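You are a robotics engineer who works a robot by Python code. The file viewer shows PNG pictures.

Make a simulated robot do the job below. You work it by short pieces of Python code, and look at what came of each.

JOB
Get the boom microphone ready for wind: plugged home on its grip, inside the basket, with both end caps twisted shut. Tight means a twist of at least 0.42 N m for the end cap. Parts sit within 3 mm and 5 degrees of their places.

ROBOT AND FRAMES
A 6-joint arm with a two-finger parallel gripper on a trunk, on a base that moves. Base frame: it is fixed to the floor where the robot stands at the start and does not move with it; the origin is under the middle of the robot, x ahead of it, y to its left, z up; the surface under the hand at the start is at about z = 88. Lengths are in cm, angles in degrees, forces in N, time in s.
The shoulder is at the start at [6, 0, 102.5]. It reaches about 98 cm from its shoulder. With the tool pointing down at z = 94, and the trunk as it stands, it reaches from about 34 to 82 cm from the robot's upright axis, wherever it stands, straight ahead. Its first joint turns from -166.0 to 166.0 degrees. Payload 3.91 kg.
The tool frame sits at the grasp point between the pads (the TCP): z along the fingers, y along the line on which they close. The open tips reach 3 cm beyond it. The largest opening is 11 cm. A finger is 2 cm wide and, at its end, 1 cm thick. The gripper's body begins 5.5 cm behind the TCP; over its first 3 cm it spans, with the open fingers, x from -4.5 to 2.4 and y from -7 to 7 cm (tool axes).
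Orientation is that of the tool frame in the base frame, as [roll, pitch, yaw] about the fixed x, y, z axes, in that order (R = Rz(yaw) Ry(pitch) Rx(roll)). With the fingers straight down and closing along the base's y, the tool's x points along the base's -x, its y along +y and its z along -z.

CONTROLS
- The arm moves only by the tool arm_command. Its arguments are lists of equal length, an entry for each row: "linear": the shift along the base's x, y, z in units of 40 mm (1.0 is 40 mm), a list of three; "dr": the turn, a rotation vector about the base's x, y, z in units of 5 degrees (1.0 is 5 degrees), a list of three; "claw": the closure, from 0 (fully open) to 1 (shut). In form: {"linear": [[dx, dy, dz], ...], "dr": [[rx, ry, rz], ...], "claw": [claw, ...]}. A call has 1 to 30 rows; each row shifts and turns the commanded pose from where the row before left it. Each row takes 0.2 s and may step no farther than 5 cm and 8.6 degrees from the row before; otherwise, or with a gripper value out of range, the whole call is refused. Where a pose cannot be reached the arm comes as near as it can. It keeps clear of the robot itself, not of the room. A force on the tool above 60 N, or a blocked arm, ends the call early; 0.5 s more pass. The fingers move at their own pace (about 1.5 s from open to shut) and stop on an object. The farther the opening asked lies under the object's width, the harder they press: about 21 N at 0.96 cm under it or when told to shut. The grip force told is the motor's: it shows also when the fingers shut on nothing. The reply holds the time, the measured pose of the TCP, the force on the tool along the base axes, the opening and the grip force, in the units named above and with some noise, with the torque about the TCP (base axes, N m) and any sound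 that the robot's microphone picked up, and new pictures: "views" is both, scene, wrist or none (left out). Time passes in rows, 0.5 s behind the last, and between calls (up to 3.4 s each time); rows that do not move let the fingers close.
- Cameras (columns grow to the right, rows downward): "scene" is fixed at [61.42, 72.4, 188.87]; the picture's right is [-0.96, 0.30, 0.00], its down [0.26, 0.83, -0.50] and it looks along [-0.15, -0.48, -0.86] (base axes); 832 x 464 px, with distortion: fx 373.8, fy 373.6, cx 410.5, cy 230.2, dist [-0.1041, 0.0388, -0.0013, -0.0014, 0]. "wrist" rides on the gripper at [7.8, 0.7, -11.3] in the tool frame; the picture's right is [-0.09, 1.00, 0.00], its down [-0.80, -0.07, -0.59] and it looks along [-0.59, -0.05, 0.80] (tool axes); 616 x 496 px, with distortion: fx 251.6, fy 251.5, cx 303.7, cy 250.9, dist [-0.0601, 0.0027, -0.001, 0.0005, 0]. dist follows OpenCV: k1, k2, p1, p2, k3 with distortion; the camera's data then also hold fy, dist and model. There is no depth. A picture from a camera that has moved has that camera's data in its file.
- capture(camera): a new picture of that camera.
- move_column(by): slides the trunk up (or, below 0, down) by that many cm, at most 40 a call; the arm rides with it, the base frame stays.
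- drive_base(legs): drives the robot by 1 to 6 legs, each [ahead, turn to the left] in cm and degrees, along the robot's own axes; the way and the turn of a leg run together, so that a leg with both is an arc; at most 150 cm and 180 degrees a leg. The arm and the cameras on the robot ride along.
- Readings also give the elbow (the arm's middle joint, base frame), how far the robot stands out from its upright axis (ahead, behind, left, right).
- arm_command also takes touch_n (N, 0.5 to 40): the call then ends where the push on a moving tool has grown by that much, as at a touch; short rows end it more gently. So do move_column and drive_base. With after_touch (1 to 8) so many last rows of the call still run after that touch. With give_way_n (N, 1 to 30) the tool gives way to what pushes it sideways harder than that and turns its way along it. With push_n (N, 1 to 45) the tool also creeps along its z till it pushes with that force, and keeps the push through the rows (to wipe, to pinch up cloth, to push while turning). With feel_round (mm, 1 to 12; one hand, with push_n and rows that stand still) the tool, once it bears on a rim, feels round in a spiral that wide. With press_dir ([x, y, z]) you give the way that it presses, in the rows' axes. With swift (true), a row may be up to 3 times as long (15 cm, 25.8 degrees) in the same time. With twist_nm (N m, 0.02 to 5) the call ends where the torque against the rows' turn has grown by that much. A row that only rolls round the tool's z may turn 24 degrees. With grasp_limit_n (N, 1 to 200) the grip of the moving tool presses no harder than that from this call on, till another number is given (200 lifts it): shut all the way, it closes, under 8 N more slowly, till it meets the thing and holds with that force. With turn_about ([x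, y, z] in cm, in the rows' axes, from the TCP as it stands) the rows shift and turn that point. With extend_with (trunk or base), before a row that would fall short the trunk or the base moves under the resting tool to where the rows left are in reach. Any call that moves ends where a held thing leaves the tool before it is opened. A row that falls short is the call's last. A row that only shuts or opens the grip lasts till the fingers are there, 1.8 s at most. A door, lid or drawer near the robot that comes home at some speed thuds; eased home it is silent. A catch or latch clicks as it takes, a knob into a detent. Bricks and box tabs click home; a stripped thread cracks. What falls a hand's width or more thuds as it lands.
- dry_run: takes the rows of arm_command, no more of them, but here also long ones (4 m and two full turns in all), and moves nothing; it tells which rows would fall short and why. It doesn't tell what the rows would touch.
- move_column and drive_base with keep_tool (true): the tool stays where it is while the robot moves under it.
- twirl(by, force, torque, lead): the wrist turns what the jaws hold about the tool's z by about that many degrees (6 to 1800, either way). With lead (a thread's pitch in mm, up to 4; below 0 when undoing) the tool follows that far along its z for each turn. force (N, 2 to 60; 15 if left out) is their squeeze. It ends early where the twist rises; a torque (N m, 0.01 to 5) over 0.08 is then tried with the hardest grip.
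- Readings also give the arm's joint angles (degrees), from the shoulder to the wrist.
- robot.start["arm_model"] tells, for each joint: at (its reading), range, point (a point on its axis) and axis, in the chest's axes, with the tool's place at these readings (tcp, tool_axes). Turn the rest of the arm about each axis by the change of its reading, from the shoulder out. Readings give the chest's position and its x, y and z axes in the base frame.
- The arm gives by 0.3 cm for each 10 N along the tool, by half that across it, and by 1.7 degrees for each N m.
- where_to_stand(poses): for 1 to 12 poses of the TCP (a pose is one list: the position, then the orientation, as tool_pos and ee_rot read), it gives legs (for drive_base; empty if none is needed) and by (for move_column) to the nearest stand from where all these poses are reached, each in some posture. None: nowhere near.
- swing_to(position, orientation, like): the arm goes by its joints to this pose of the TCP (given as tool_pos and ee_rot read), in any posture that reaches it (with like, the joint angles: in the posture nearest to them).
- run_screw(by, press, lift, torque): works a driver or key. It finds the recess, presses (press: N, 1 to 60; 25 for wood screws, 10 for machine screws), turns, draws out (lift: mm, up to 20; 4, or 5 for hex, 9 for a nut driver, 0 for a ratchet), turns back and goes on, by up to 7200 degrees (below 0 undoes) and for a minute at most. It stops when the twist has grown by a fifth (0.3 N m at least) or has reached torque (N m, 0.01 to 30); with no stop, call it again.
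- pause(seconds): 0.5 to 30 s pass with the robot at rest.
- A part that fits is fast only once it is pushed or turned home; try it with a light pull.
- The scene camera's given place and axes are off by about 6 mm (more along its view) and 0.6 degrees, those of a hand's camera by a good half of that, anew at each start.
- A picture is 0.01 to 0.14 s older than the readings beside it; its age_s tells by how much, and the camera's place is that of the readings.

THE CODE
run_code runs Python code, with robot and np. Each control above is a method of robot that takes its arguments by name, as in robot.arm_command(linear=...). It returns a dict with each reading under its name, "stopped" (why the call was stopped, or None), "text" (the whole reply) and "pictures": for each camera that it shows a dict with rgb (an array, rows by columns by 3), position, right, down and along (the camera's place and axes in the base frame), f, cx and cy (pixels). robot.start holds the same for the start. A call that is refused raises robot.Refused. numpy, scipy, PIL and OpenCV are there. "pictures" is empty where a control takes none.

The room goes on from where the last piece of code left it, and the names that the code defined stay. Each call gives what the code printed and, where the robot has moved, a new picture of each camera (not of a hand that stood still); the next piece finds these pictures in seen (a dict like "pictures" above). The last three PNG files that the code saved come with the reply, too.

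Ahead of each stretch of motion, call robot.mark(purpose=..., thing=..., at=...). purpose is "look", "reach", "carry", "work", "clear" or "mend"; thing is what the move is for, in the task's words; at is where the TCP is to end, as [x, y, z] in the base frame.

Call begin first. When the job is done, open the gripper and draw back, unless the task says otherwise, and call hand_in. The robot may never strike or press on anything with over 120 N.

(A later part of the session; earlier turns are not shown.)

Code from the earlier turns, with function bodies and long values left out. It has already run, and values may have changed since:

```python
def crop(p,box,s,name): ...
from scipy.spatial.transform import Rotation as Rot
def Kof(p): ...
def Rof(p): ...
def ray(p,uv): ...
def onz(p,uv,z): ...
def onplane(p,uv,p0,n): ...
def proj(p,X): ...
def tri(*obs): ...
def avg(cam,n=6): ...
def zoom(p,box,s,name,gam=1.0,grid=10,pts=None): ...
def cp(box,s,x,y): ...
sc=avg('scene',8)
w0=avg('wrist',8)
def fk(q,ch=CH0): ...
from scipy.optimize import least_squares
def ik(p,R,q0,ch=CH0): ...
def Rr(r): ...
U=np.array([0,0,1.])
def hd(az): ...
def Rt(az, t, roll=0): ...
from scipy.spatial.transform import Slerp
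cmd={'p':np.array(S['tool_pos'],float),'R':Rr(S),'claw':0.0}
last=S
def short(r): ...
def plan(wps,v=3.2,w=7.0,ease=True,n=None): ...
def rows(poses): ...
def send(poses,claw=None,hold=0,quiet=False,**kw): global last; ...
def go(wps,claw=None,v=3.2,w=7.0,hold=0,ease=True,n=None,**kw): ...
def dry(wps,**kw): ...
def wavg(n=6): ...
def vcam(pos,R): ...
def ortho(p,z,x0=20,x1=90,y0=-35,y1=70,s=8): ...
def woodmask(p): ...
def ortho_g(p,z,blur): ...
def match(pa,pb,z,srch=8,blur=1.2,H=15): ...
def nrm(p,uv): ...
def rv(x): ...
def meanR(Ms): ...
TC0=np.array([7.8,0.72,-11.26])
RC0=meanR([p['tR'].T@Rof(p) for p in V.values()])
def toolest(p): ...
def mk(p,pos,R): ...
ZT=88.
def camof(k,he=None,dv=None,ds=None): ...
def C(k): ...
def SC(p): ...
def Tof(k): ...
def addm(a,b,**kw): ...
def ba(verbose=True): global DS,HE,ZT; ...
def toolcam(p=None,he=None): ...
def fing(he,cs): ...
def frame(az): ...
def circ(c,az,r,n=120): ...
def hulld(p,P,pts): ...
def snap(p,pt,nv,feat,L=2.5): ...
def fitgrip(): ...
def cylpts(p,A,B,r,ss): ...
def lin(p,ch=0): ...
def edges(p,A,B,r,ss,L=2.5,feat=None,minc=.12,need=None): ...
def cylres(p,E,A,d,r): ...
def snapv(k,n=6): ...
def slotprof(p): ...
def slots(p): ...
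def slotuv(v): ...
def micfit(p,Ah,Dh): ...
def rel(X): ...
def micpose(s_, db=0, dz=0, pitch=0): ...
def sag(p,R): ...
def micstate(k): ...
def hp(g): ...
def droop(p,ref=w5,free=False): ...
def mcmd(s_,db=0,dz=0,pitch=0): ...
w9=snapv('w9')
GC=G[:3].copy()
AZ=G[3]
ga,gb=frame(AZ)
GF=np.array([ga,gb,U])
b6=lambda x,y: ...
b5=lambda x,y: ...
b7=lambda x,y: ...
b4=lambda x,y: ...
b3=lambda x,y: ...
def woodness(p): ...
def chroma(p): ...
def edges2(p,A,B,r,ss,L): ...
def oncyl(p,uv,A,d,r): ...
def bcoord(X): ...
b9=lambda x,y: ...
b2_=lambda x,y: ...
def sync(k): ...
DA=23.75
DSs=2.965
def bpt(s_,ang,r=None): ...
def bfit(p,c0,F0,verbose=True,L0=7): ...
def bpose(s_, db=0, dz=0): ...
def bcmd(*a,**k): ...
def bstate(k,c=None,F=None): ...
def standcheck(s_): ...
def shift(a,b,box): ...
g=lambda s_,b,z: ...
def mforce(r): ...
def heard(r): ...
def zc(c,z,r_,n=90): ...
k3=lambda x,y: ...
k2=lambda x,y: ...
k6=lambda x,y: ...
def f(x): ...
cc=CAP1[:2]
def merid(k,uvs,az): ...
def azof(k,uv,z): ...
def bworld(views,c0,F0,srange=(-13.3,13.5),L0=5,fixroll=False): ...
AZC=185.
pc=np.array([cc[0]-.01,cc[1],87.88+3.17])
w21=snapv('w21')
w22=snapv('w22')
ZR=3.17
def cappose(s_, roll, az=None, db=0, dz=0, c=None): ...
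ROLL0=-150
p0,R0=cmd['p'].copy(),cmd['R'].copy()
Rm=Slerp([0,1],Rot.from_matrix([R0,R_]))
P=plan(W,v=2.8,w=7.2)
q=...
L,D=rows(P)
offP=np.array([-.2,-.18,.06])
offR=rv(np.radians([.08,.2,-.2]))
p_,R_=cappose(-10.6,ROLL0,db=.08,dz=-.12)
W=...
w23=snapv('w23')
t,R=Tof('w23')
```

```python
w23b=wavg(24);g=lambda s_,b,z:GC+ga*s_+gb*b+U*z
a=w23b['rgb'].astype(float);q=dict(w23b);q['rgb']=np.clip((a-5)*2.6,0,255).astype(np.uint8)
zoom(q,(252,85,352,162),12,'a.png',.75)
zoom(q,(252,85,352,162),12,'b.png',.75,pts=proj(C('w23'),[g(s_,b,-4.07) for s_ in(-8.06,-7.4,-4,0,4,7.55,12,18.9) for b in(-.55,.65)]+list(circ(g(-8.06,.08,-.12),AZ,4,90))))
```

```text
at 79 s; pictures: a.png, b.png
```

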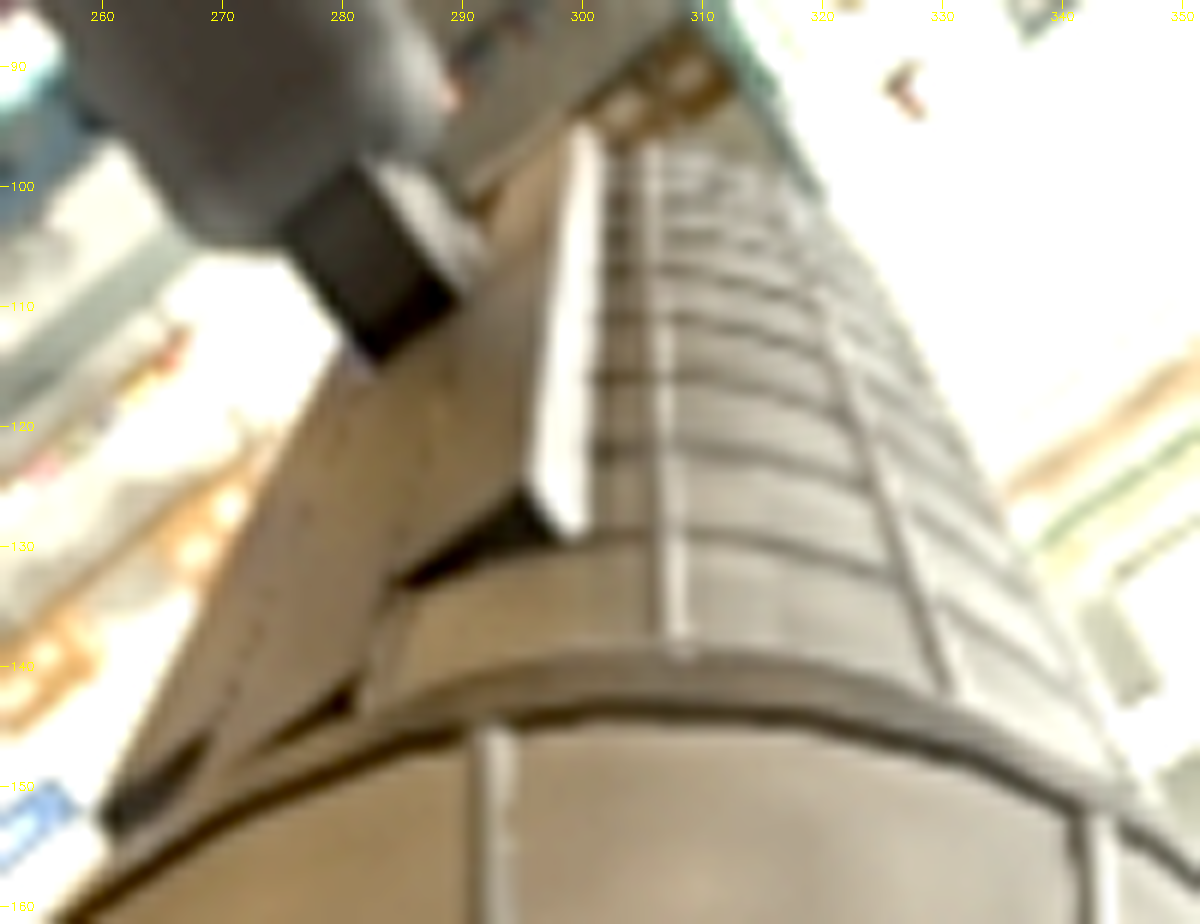

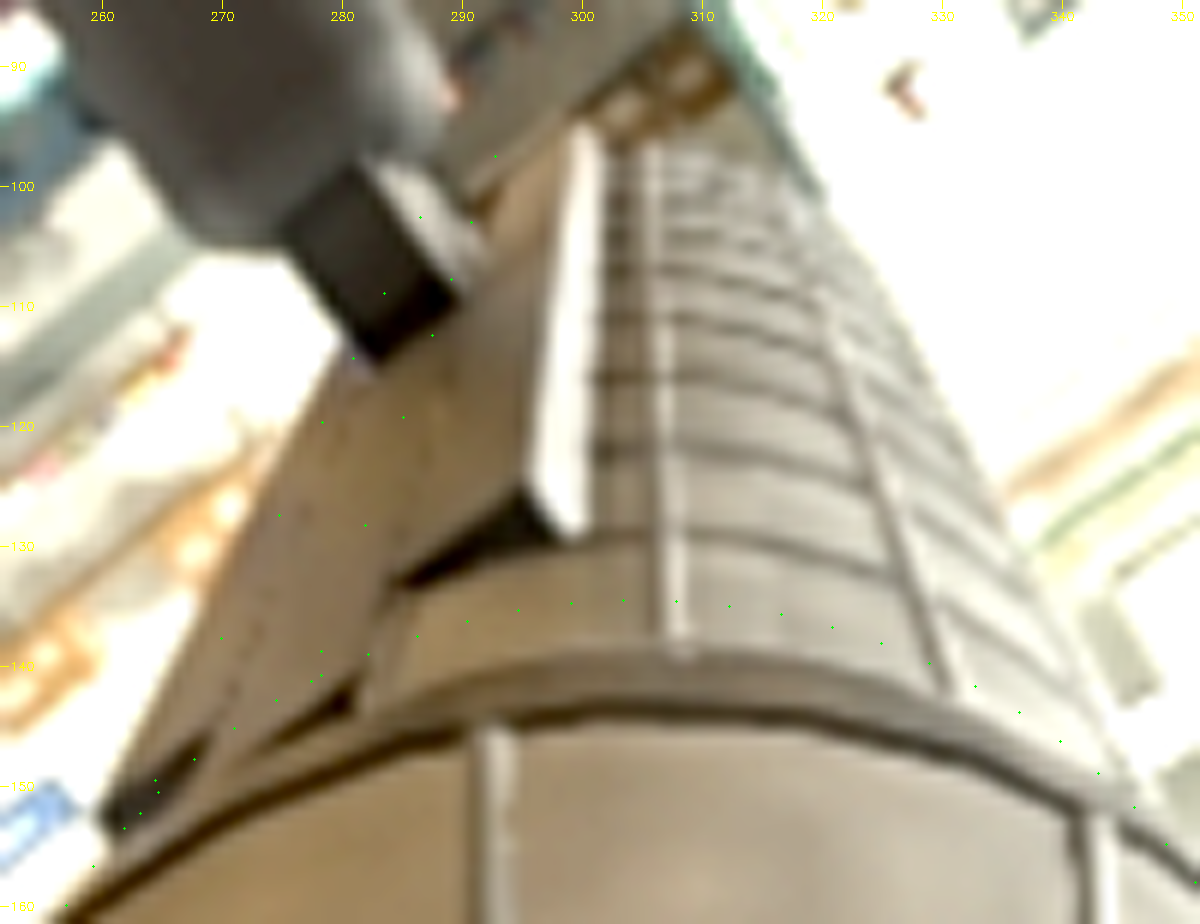

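```python
za=lambda x,y:cp((252,85),12,x,y)
OB=[(0,-6,(670,535)),(0,-5,(915,582)),(1,-6,(663,452)),(1,-5,(878,492)),(2,-6,(660,378)),(2,-5,(855,418)),(3,-6,(657,318)),(3,-5,(838,352)),(4,-6,(655,268)),(4,-5,(818,298)),(-1,-6,(680,655))]
cam=C('w23');print('cam',rel(cam['position']))
def bw(x,j,k,r_=4.03):
    s_=3.06+j*DSs if j>=0 else 0.;a=np.radians(k*DA+x[5]);return GC+ga*(x[0]+s_)+gb*(x[1]+np.radians(x[3])*s_+r_*np.sin(a))+U*(x[2]+np.radians(x[4])*s_+r_*np.cos(a))
sil=[za(*q) for q in[(1140,790),(1060,625),(1000,510),(930,385),(860,260)]]
def f(x):
    e=(proj(cam,[bw(x,j,k) for j,k,_ in OB])-np.array([za(*o[2]) for o in OB])).ravel()/.4
    c=GC+ga*x[0]+gb*x[1]+U*x[2];d=ga+gb*np.radians(x[3])+U*np.radians(x[4])
    return np.r_[e,(x[0]+8.06)/.15,x[5]/.6,x[3]/.4,x[4]/.4]
s=least_squares(f,[-8.06,.08,-.12,0,0,0]);print(s.x,np.std(s.fun),np.sqrt(np.diag(np.linalg.inv(s.jac.T@s.jac))))
r_=last;a_,B_=fk(r_['joint angles'],np.array(r_['chest position']));t,R=Tof('w23')
for nm,(pp,RR) in{'read':(np.array(r_['tool_pos']),Rr(r_)),'fk':(a_,B_),'cam':(w23['position']-Rof(w23)@RC0.T@TC0,Rof(w23)@RC0.T)}.items(): print(nm,rel(pp),np.degrees(GF@RR[:,2])[1:])
# fixed things in this view: plate corners and the far cap
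zoom(w23b,(95,0,260,165),6,'a.png',.6,pts=proj(cam,[g(.5+8.8+i*9,j*7,z) for i in(-1,1) for j in(-1,1) for z in(ZT-GC[2],ZT+1.2-GC[2])]))
s24=avg('scene',10);zoom(s24,(375,150,435,215),14,'b.png',.6,pts=proj(SC(s24),np.r_[circ(t+R[:,2]*ZR,AZ,4.42,40),circ(g(-8.06,.08,-.12),AZ,4,40)]))
```

```text
cam [-25.08  -4.28  -6.4 ]
[-7.77  0.17  0.26 -0.07 -0.41 -1.7 ] 1.3374696924755045 [0.13 0.03 0.04 0.12 0.12 0.46]
read [-13.81  -0.     0.01] [0.39 0.5 ]
fk [-13.65   0.02   0.17] [0.36 0.49]
cam [-13.66   0.24  -0.05] [0.51 0.43]
at 79 s; pictures: a.png, b.png
```

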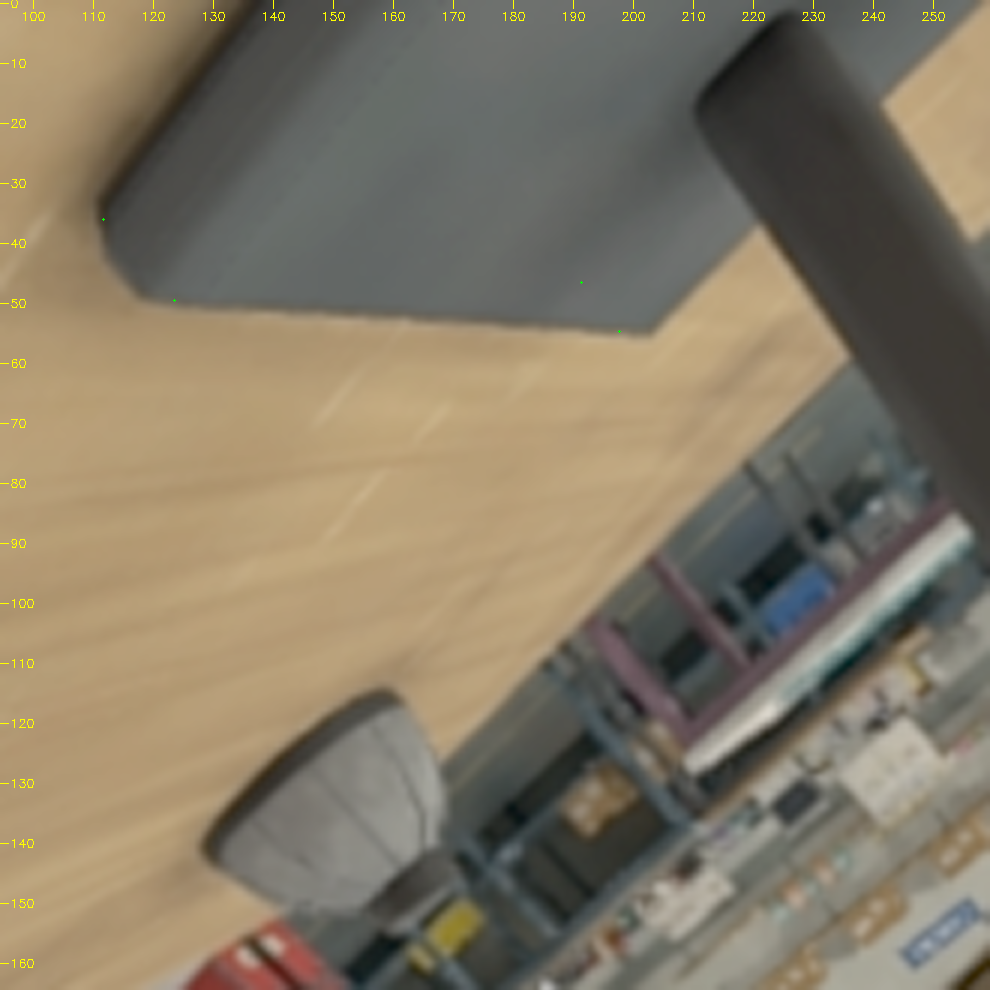

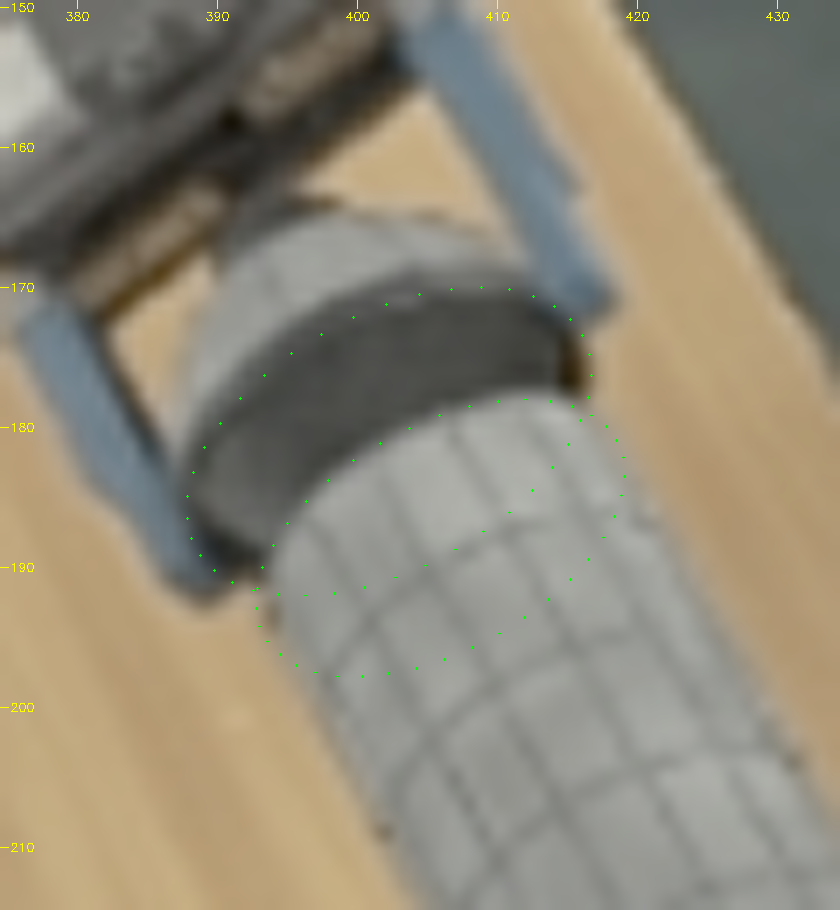

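```python
t,R=Tof('w23');dP=cmd['p']-t;dR=cmd['R']@R.T
CDB,CDZ=.11,.08
def ccmd(s_,roll,db=None,dz=None):
    p,R=cappose(s_,roll,db=CDB if db is None else db,dz=CDZ if dz is None else dz);return p+dP,dR@R
def cstate(k,az=1):
    t,R=Tof(k);print('rim',rel(t+R[:,2]*ZR),'tilt',np.degrees(GF@R[:,2])[1:],'F',GF@mforce(last),'M',GF@np.array(last['moment']))
robot.mark(purpose='carry',thing='front end cap onto the basket',at=ccmd(-7.4,ROLL0)[0].tolist())
P=[ccmd(s_,ROLL0) for s_ in [-10.2,-9.7,-9.2,-8.8,-8.5]+list(np.arange(-8.3,-6.7,.12))]
r=send(P,touch_n=4)
w24=snapv('w24');sync('w24');cstate('w24')
s25=avg('scene',10);print(shift(s24,s25,(455,272,472,290))[0],shift(s24,s25,(432,255,466,272))[0]);zoom(s25,(375,150,435,215),14,'b.png',.6)
q=dict(w24);q['rgb']=np.clip((w24['rgb'].astype(float)-5)*2.2,0,255).astype(np.uint8);zoom(q,(220,75,400,230),6,'a.png',.75)
```

```text
stopped: stopped in row 13: the force on the tool changed by as much as was asked; the commanded pose now lies on the row's line, as far along as the tool got | t=82.1 tool_pos=[43.73, 8.11, 105.54] ee_rot=[90.2, 59.9, -172.5] wrist_force=[-0.6, -0.7, 0.3] moment=[0.06, 0.03, 0.05] finger_gap=8.79 gripper_force=20.9 joint angles=[17.0, 26.9, 0.0, 125.1, 68.3, 101.0, -124.0] chest position=[-0.06, 0.02, 102.57]
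   > joints allow a turn about the tool's z of: [290.0, -40.0]
   > stopped in row 13: the force on the tool changed by as much as was asked; the commanded pose now lies on the row's line, as far along as the tool got
cmd-true [-0.03  0.03 -0.01] [ 0.01 -0.02  0.11]
rim [-7.77  0.03  0.11] tilt [-0.36 -0.11] F [-0.62 -0.68  0.3 ] M [0.02 0.06 0.05]
[-0.02 -0.01] [ 0.02 -0.01]
at 82 s; pictures: scene, wrist, b.png, a.png
```

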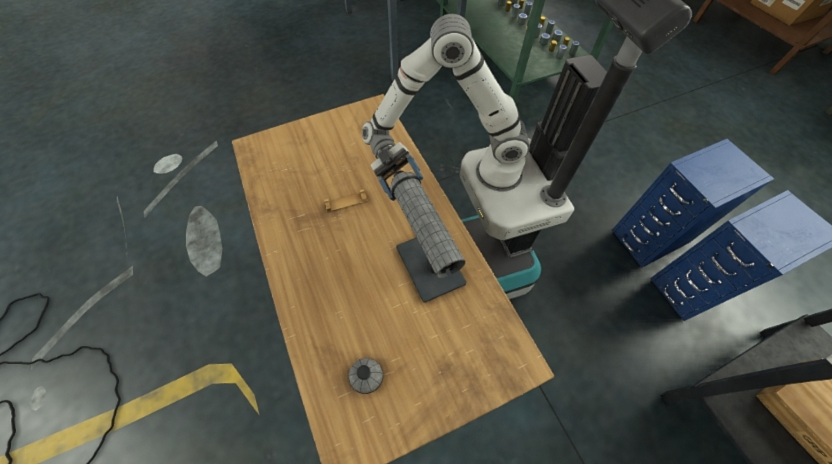

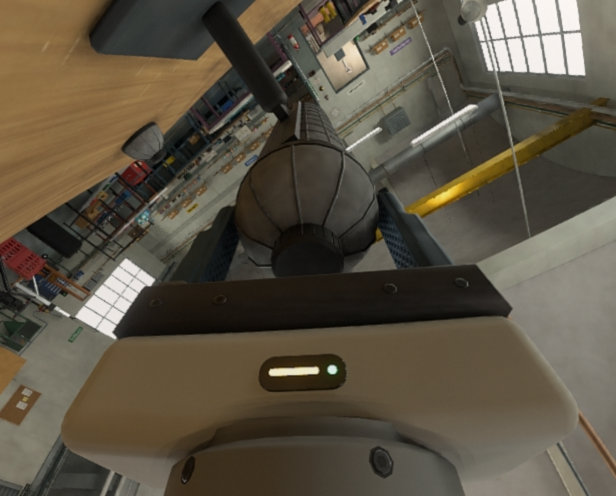

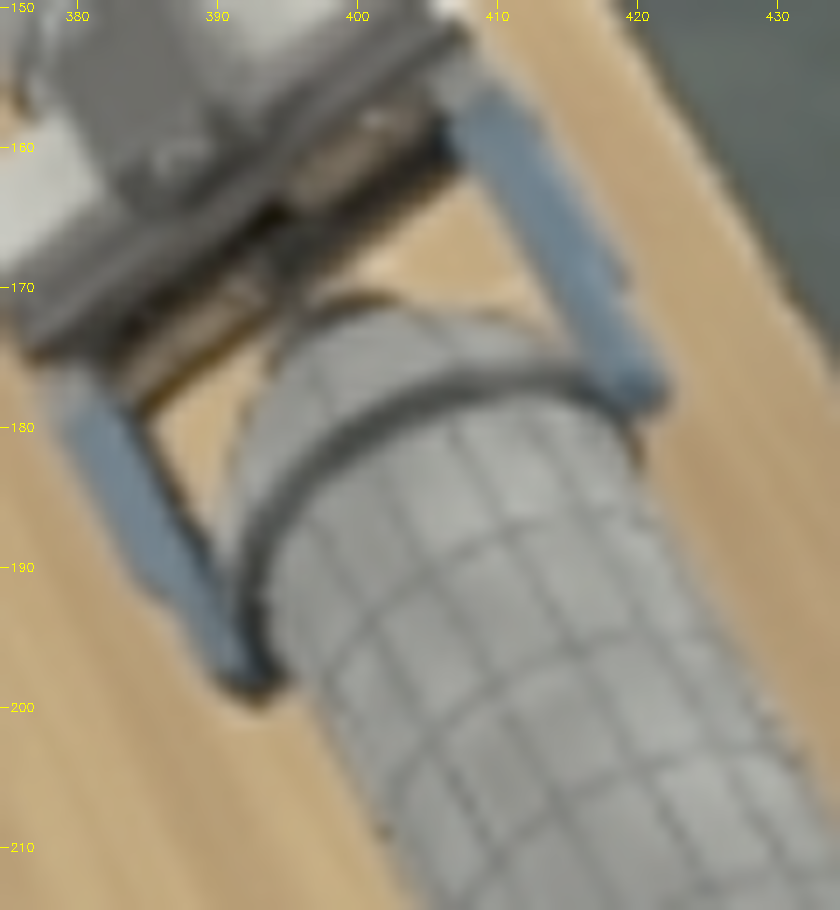

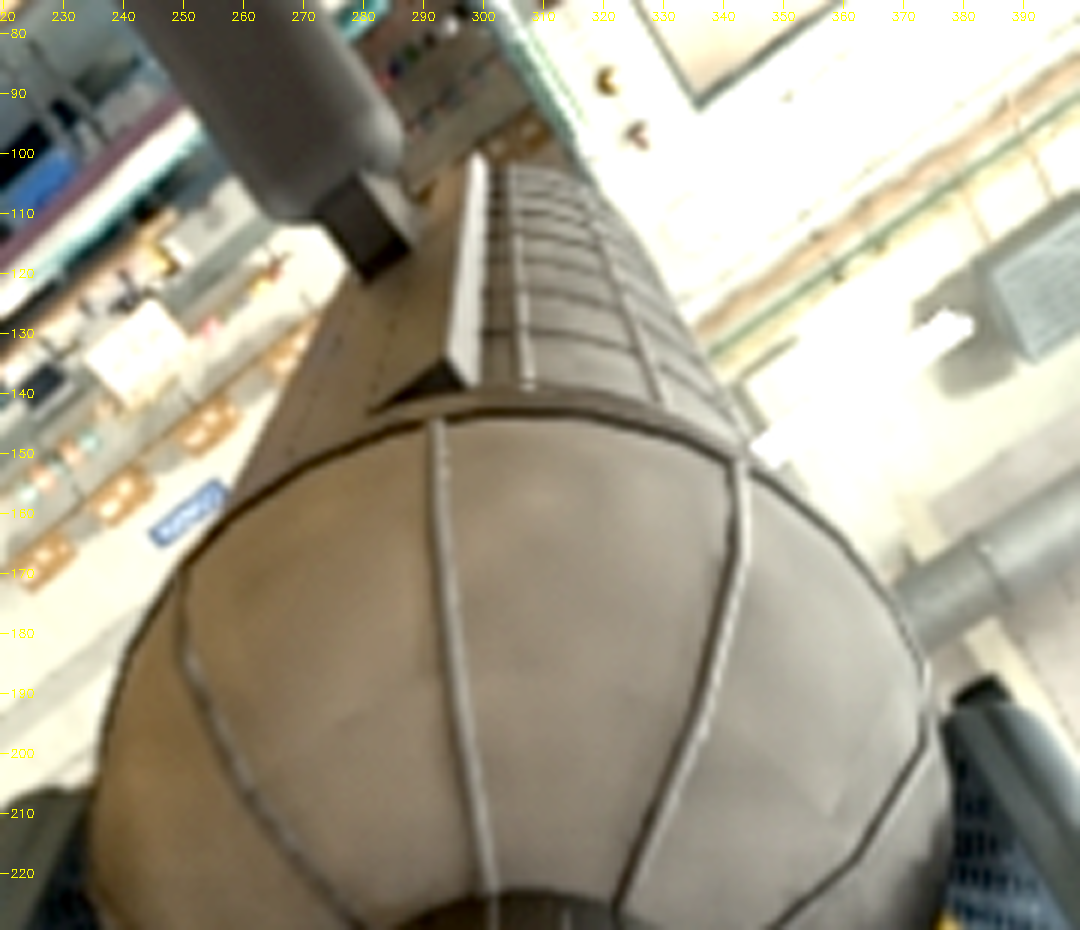

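```python
zb=lambda x,y:cp((220,75),6,x,y)
w24b=wavg(24);q=dict(w24b);q['rgb']=np.clip((w24b['rgb'].astype(float)-5)*2.4,0,255).astype(np.uint8);zoom(q,(252,90,352,167),12,'a.png',.75)
OB23=OB[:-1]
def mkf(OBS,r_=4.0):
    def f(x):
        e=[(proj(C(k),[bw(x,j,kk,r_) for j,kk,_ in O])-np.array([fz(*o[2]) for o in O])).ravel()/.4 for k,O,fz in OBS]
        return np.r_[np.concatenate(e),(x[0]+8.06)/.1,x[5]/2,x[3]/.4,x[4]/.4]
    return f
s=least_squares(mkf([('w23',OB23,za)]),[-8.06,.08,-.12,0,0,0]);print(s.x,np.std(s.fun),np.sqrt(np.diag(np.linalg.inv(s.jac.T@s.jac))))
print(shift(w23b,w24b,(285,215,330,250)),shift(w23b,w24b,(285,146,350,165)),shift(w22,w23b,(285,215,330,250)))
```

```text
[-7.95  0.05  0.28 -0.14 -0.21 -3.81] 1.000006348139322 [0.1  0.04 0.04 0.15 0.15 0.7 ]
(array([-0.08, -1.78]), 0.081) (array([-0.11, -0.43]), 0.096) (array([-2.57, -0.91]), 0.268)
at 82 s; pictures: a.png
```

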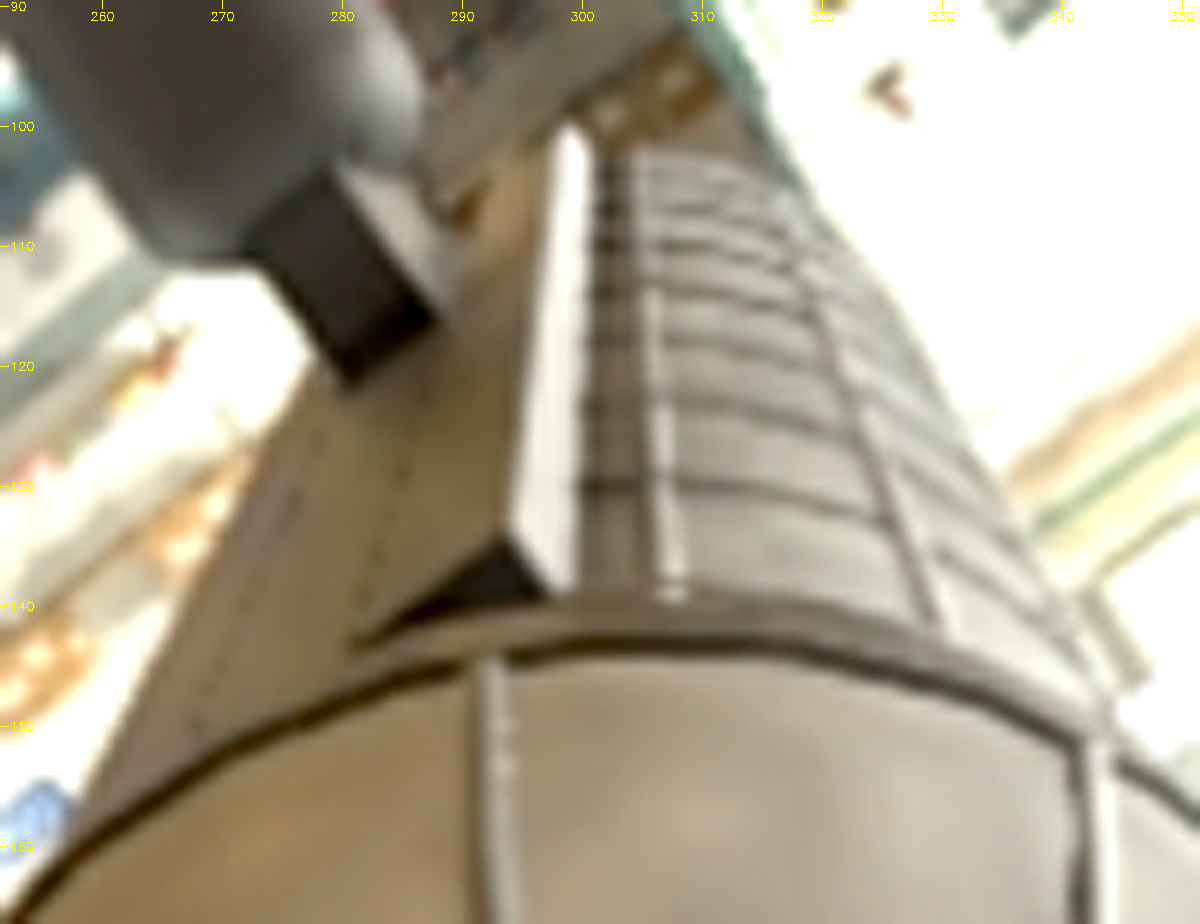

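```python
zc_=lambda x,y:cp((252,90),12,x,y)
OB24=[(0,-6,(672,598)),(1,-6,(661,484)),(1,-5,(895,522)),(2,-6,(657,402)),(2,-5,(862,440)),(3,-6,(653,340)),(3,-5,(838,374)),(4,-6,(650,287)),(4,-5,(820,320)),(5,-6,(648,242)),(5,-5,(800,270))]
for r_ in(4.03,3.95):
  for O in([('w23',OB23,za)],[('w24',OB24,zc_)]):
    s=least_squares(mkf(O,r_),[-8.06,.08,-.12,0,0,0]);print(r_,O[0][0],s.x,np.std(s.fun).round(2))
# the same for the view from above, with the wire radius free
z19=lambda x,y:cp((245,0),6,x,y)
OB19=[(0,-2,(217,513)),(0,-1,(327,567)),(0,0,(468,625)),(0,1,(603,675)),(0,2,(692,705)),(1,-2,(304,197)),(1,-1,(432,240)),(1,0,(585,307)),(1,1,(727,378)),(1,2,(818,430)),(2,2,(955,108)),(2,1,(868,32)),(-1,-2,(146,778)),(-1,-1,(247,835)),(-1,0,(375,888)),(-1,1,(502,928)),(-1,2,(590,945))]
for r_ in(4.03,3.95):
    s=least_squares(mkf([('w19',OB19,z19)],r_),[-8.06,.08,-.12,0,0,0]);print(r_,'w19',s.x,np.std(s.fun).round(2))
def f(x):
    global DA,DSs
    d0=DA,DSs;DA,DSs=x[7],x[8];e=mkf([('w19',OB19,z19),('w23',OB23,za),('w24',OB24,zc_)],x[6])(x[:6]);DA,DSs=d0;return e
s=least_squares(f,[-8.06,.08,-.12,0,0,0,4,23.75,2.965],loss='soft_l1');print(s.x,np.std(s.fun))
```

```text
4.03 w23 [-7.93  0.08  0.3  -0.15 -0.21 -3.82] 1.08
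4.03 w24 [-7.85 -0.03  0.41 -0.03 -0.24 -4.29] 1.6
3.95 w23 [-7.97  0.02  0.24 -0.14 -0.2  -3.8 ] 0.87
3.95 w24 [-7.89 -0.08  0.34 -0.05 -0.21 -4.27] 1.35
4.03 w19 [-8.06  0.14 -0.47 -0.36  0.79  0.11] 1.22
3.95 w19 [-8.06  0.14 -0.3  -0.2   0.7  -0.11] 1.34
[-8.05  0.06  0.07 -0.31 -0.06  1.15  3.87 24.3   2.95] 1.7967154316000546
at 82 s; pictures: none, as the robot has not moved
```

```python
t,R=Tof('w24');dP=cmd['p']-t;dR=cmd['R']@R.T
CDB,CDZ=-.04,.30
P=[ccmd(-7.85,ROLL0,db=0,dz=.22),ccmd(-7.85,ROLL0)]+[ccmd(s_,ROLL0) for s_ in np.arange(-7.75,-6.7,.1)]
r=send(P,touch_n=3.5)
w25=snapv('w25',12);sync('w25');cstate('w25');print(shift(w23b,w25,(285,215,330,250)),shift(w23b,w25,(285,146,350,165)))
s26=avg('scene',10);print(shift(s24,s26,(455,272,472,290))[0],shift(s24,s26,(432,255,466,272))[0]);zoom(s26,(375,150,435,215),14,'b.png',.6)
```

```text
stopped: stopped in row 11: the force on the tool changed by as much as was asked; the commanded pose now lies on the row's line, as far along as the tool got | t=84.9 tool_pos=[43.73, 8.6, 105.7] ee_rot=[90.1, 60.0, -173.1] wrist_force=[-0.7, -0.8, -0.6] moment=[0.0, -0.02, 0.04] finger_gap=8.79 gripper_force=20.3 joint angles=[16.4, 26.4, 0.0, 125.8, 69.2, 100.5, -124.0] chest position=[-0.05, 0.03, 102.57]
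   > joints allow a turn about the tool's z of: [290.0, -40.0]
   > stopped in row 11: the force on the tool changed by as much as was asked; the commanded pose now lies on the row's line, as far along as the tool got
cmd-true [ 0.04 -0.02  0.08] [ 0.05 -0.09  0.03]
rim [-7.22  0.05  0.19] tilt [ 0.08 -0.09] F [-0.71 -0.79 -0.6 ] M [-0.02 -0.    0.04]
(array([-0.07,  0.11]), 0.076) (array([0.06, 0.08]), 0.078)
[-0.04  0.01] [-0.01  0.03]
at 85 s; pictures: scene, wrist, b.png
```

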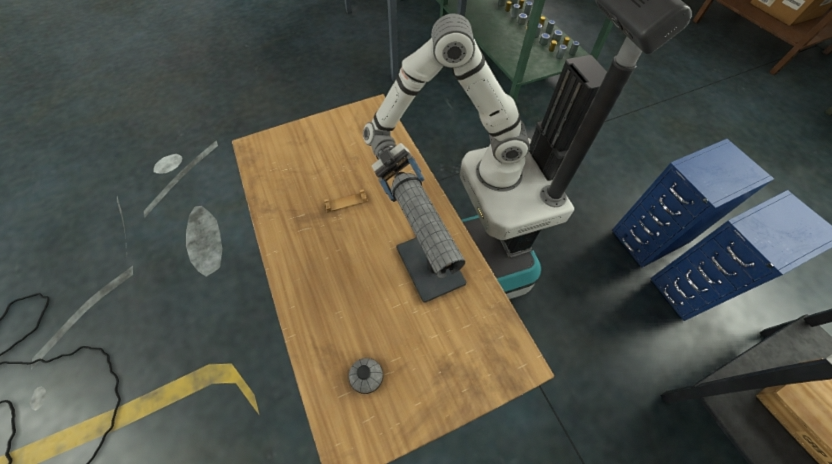

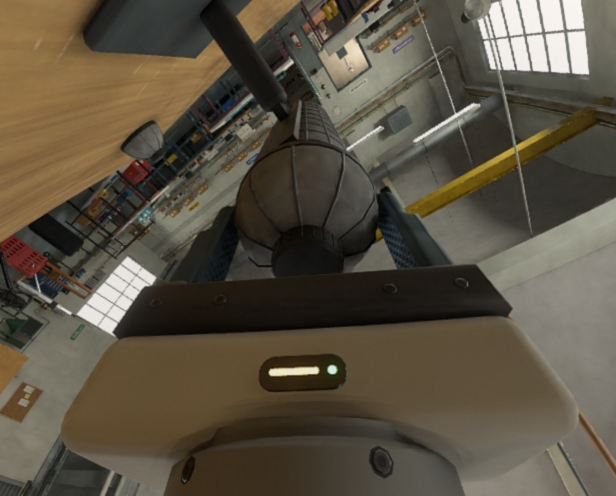

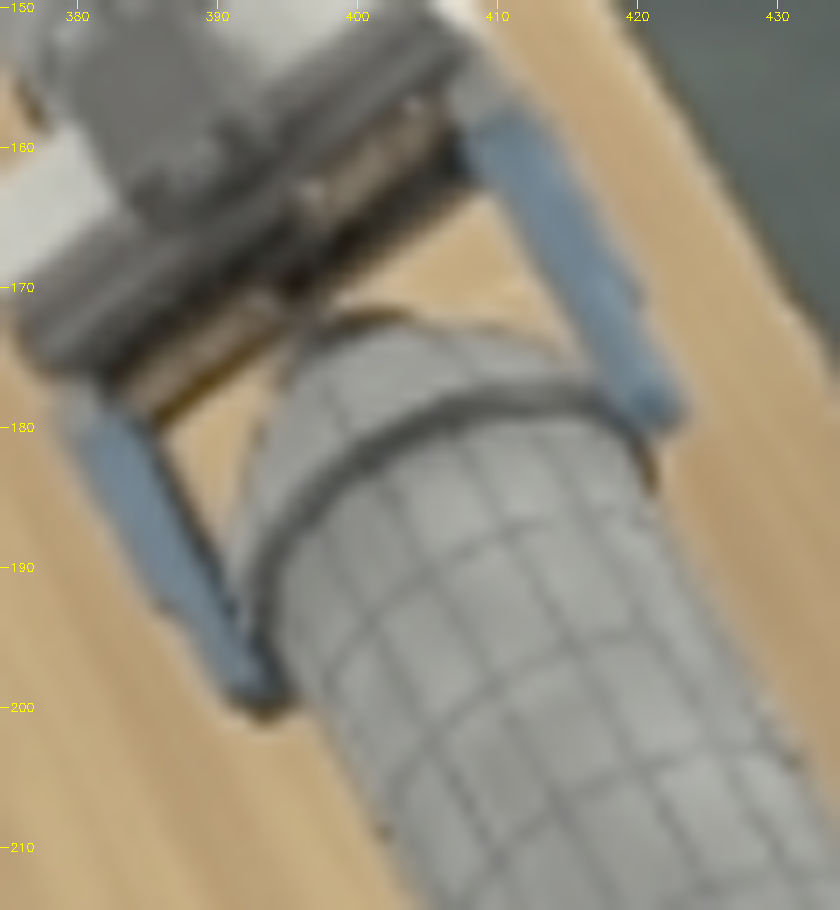

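```python
def twist(deg,step,adv=0.,**kw):
    n=int(np.ceil(abs(deg)/step));p,R=cmd['p'].copy(),cmd['R'].copy()
    return send([(p+R[:,2]*adv*(i+1)/n,R@Rot.from_euler('z',deg*(i+1)/n,degrees=True).as_matrix()) for i in range(n)],**kw)
def tstate(r):
    R=Rr(r);print('j7',r['joint angles'][6],'rim',rel(np.array(r['tool_pos'])+R[:,2]*ZR),'F',GF@mforce(r),'twist',round(float(-np.array(r['moment'])@R[:,2]),2),'M',GF@np.array(r['moment']),heard(r))
robot.mark(purpose='work',thing='front end cap, twist shut',at=cmd['p'].tolist())
cmd['p']=cmd['p']+ga*.04
r=twist(90,5,twist_nm=.3);tstate(r)
s27=avg('scene',10);print(shift(s24,s27,(455,272,472,290))[0],shift(s24,s27,(432,255,466,272))[0])
```

```text
stopped: stopped in row 11: the torque grew by the amount asked; the commanded pose is now the measured one | t=87.8 tool_pos=[43.76, 8.62, 105.68] ee_rot=[90.1, 7.3, -173.3] wrist_force=[-0.6, -0.1, -0.5] moment=[0.01, -0.01, 0.05] finger_gap=8.79 gripper_force=20.7 joint angles=[16.3, 26.4, 0.0, 125.8, 69.3, 100.4, -71.5] chest position=[-0.06, 0.04, 102.58]
   > joints allow a turn about the tool's z of: [240.0, -100.0]
   > stopped in row 11: the torque grew by the amount asked; the commanded pose is now the measured one
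j7 -71.5 rim [-7.23  0.13  0.25] F [-0.03 -0.61 -0.5 ] twist 0.01 M [-0.01  0.01  0.05] []
[-0.05  0.02] [-0.27 -0.01]
at 88 s; pictures: scene, wrist
```

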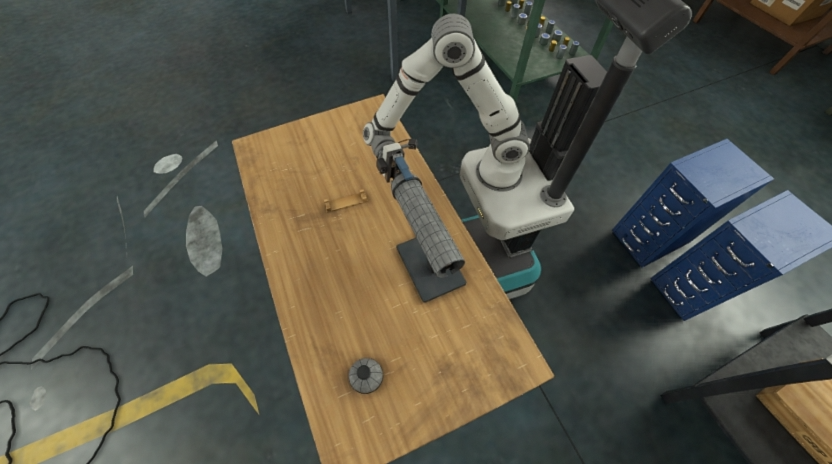

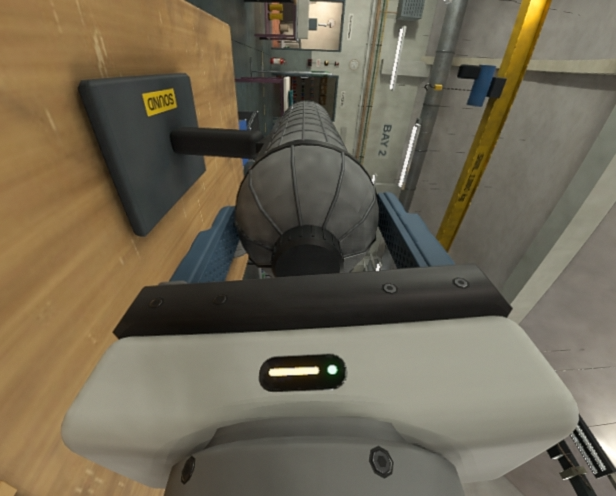

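```python
def tighten(goal=.54,first=1.0,maxn=14):
    d=first;hist=[];tot=0;prev=0.
    for i in range(maxn):
        r=twist(d,max(.5,d/3),hold=1,quiet=True);tot+=d;tq=float(-np.array(r['moment'])@Rr(r)[:,2]);print(round(tot,2),end=' ');tstate(r)
        if tq>=goal-.03 or r['stopped'] or heard(r): break
        k=max((tq-prev)/d,.02);prev=tq;d=float(np.clip((goal+.02-tq)/max(k,.12),.3,2.5))
    return r
r=tighten()
s28=avg('scene',10);print(shift(s24,s28,(455,272,472,290))[0],shift(s27,s28,(432,255,466,272))[0])
```

```text
1.0 j7 -71.0 rim [-7.22  0.14  0.26] F [-0.14 -0.52 -1.9 ] twist 0.02 M [-0.02 -0.12 -0.01] []
3.5 j7 -68.7 rim [-7.18  0.13  0.2 ] F [-0.63  2.74 -4.8 ] twist 0.37 M [-0.37  0.08  0.03] []
4.82 j7 -67.6 rim [-7.18  0.13  0.19] F [-1.7   1.61 -0.9 ] twist 0.39 M [-0.39  0.04  0.01] []
6.26 j7 -66.1 rim [-7.18  0.12  0.2 ] F [0.86 3.73 0.9 ] twist 0.42 M [-0.42  0.01 -0.02] []
7.39 j7 -65.2 rim [-7.18  0.11  0.2 ] F [ 2.99  1.07 -1.  ] twist 0.42 M [-0.42  0.03 -0.02] []
8.59 j7 -63.9 rim [-7.18  0.12  0.18] F [-0.67 -0.28 -4.3 ] twist 0.44 M [-0.44  0.01 -0.03] []
9.55 j7 -62.8 rim [-7.17  0.1   0.17] F [-0.93  1.9   0.4 ] twist 0.38 M [-0.38  0.    0.  ] []
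11.03 j7 -61.2 rim [-7.17  0.11  0.18] F [0.26 2.05 1.4 ] twist 0.39 M [-0.39  0.01  0.02] []
12.41 j7 -60.1 rim [-7.17  0.09  0.18] F [ 0.98  2.74 -3.4 ] twist 0.69 M [-0.69 -0.04 -0.05] []
[-0.04  0.02] [-0.13  0.13]
at 96 s; pictures: scene, wrist
```

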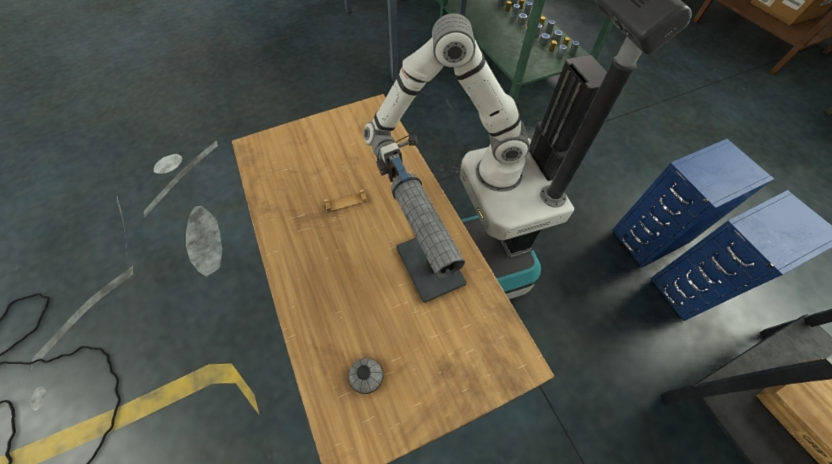

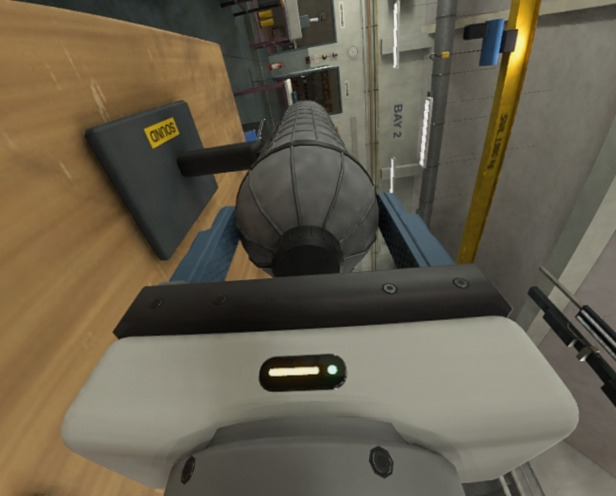

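```python
r=twist(.2,.5,hold=2,quiet=True);tstate(r)
w26=snapv('w26',12);print(shift(w25,w26,(285,215,330,250)),shift(w25,w26,(285,146,350,175)))
q=dict(w26);zoom(q,(220,85,400,280),5,'a.png',.5)
```

```text
j7 -60.1 rim [-7.08  0.03  0.28] F [-1.22  1.58 -3.97] twist 0.64 M [-0.64  0.04 -0.05] []
(array([-0.37,  0.24]), 0.289) (array([-0.68,  0.14]), 0.194)
at 96 s; pictures: scene, wrist, a.png
```

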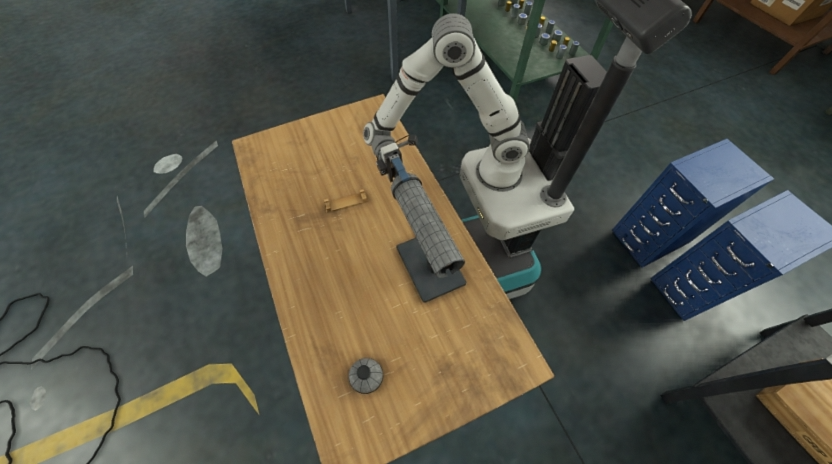

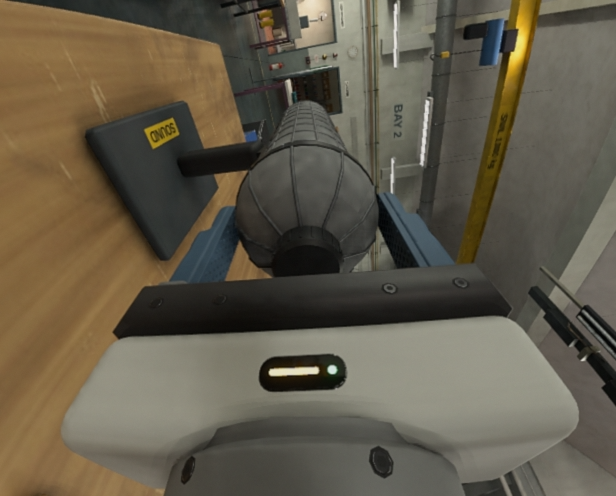

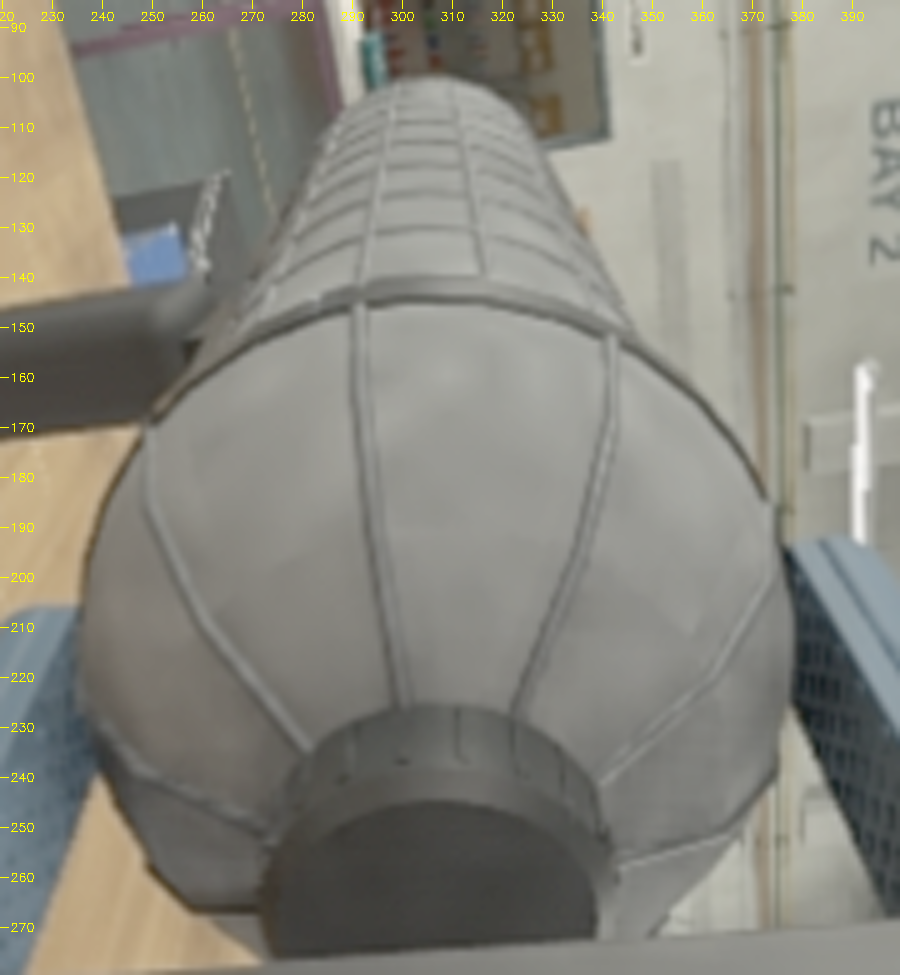

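```python
print(last['text'])
cs=C('sc')
E1,E2=onz(cs,(553,376),ZT),onz(cs,(384,95),ZT);print('table edge',E1,E2,'far',onz(cs,(232,141),ZT))
ed=(E1-E2)/np.linalg.norm(E1-E2);en=np.array([ed[1],-ed[0],0]);print('edge az',np.degrees(np.arctan2(ed[1],ed[0])),'dist of origin',E1@en)
print('chest front right',tri((C('w7'),(88,37)),(C('w8'),(110,148))),tri((C('w7'),(148,258)),(C('w10'),(160,300))))
for n,uv in[('base FL',(533,283)),('base FL2',(540,262)),('base front',(500,293)),('base R',(462,220))]: print(n,onz(cs,uv,25),onz(cs,uv,12))
for n,uv in[('cab1 front',(612,232)),('cab1',(641,266)),('cab2',(652,283)),('cab2',(684,319)),('green leg',(510,108)),('green leg2',(440,30)),('dark table leg',(664,398)),('grey leg',(394,80))]: print(n,onz(cs,uv,0))
print('cap2',onz(cs,(365.5,375.5),ZT+.6),onz(cs,(363,371),ZT+5.7))
zoom(sc,(440,100,620,320),5,'a.png',.55);zoom(w0,(0,0,616,200),2,'b.png',.5);zoom(w9,(0,120,230,400),4,'c.png',.55)
```

```text
t: 96.4
tool_pos: [43.64, 8.76, 105.72]
ee_rot: [90.2, -4.1, -173.4]
wrist_force: [1.9, -1.3, -4.3]
mean force: [1.71, -1.02, -3.97]
moment: [0.12, -0.63, -0.05]
finger_gap: 8.79
gripper_force: 20.7
joint angles: [16.4, 26.3, 0.0, 125.9, 69.4, 100.3, -60.1]
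elbow: [26.17, -5.81, 136.63]
joints allow a turn about the tool's z of: [230.0, -110.0]
trunk travel left (down, up): [-45.0, 16.0]
robot x, y, heading: [0.09, 0.65, -0.0]
stands out: [51.6, 26.0, 26.3, 26.3]
chest position: [-0.02, 0.03, 102.57]
chest axes: [[1.0, 0.0, -0.0005], [0.0, 1.0, 0.0], [0.0005, 0.0, 1.0]]
table edge [20.87 67.84 87.9 ] [ 34.58 -49.47  87.9 ] far [ 95.75 -42.73  87.9 ]
edge az 96.6678461809677 dist of origin 28.604375852714764
chest front right (array([14.43, 20.84, 87.01]), array([0.35, 0.35])) (array([ 12.42, -11.61,  75.51]), array([1.51, 1.51]))
base FL [-14.67  24.22  25.  ] [-20.66  20.48  12.  ]
base FL2 [-23.01  15.25  25.  ] [-29.66  10.8   12.  ]
base front [ 2.52 23.96 25.  ] [-2.11 20.2  12.  ]
base R [  4.99 -18.95  25.  ] [  0.56 -26.12  12.  ]
cab1 front [-87.6    2.34   0.  ]
cab1 [-91.71  27.43   0.  ]
cab2 [-91.7   38.54   0.  ]
cab2 [-96.49  62.22   0.  ]
green leg [ -74.01 -113.74    0.  ]
green leg2 [ -59.08 -225.51    0.  ]
dark table leg [-61.59  92.24   0.  ]
grey leg [  -0.46 -169.68    0.  ]
cap2 [67.3  52.79 88.5 ] [67.29 52.52 93.6 ]
at 96 s; pictures: a.png, b.png, c.png
```

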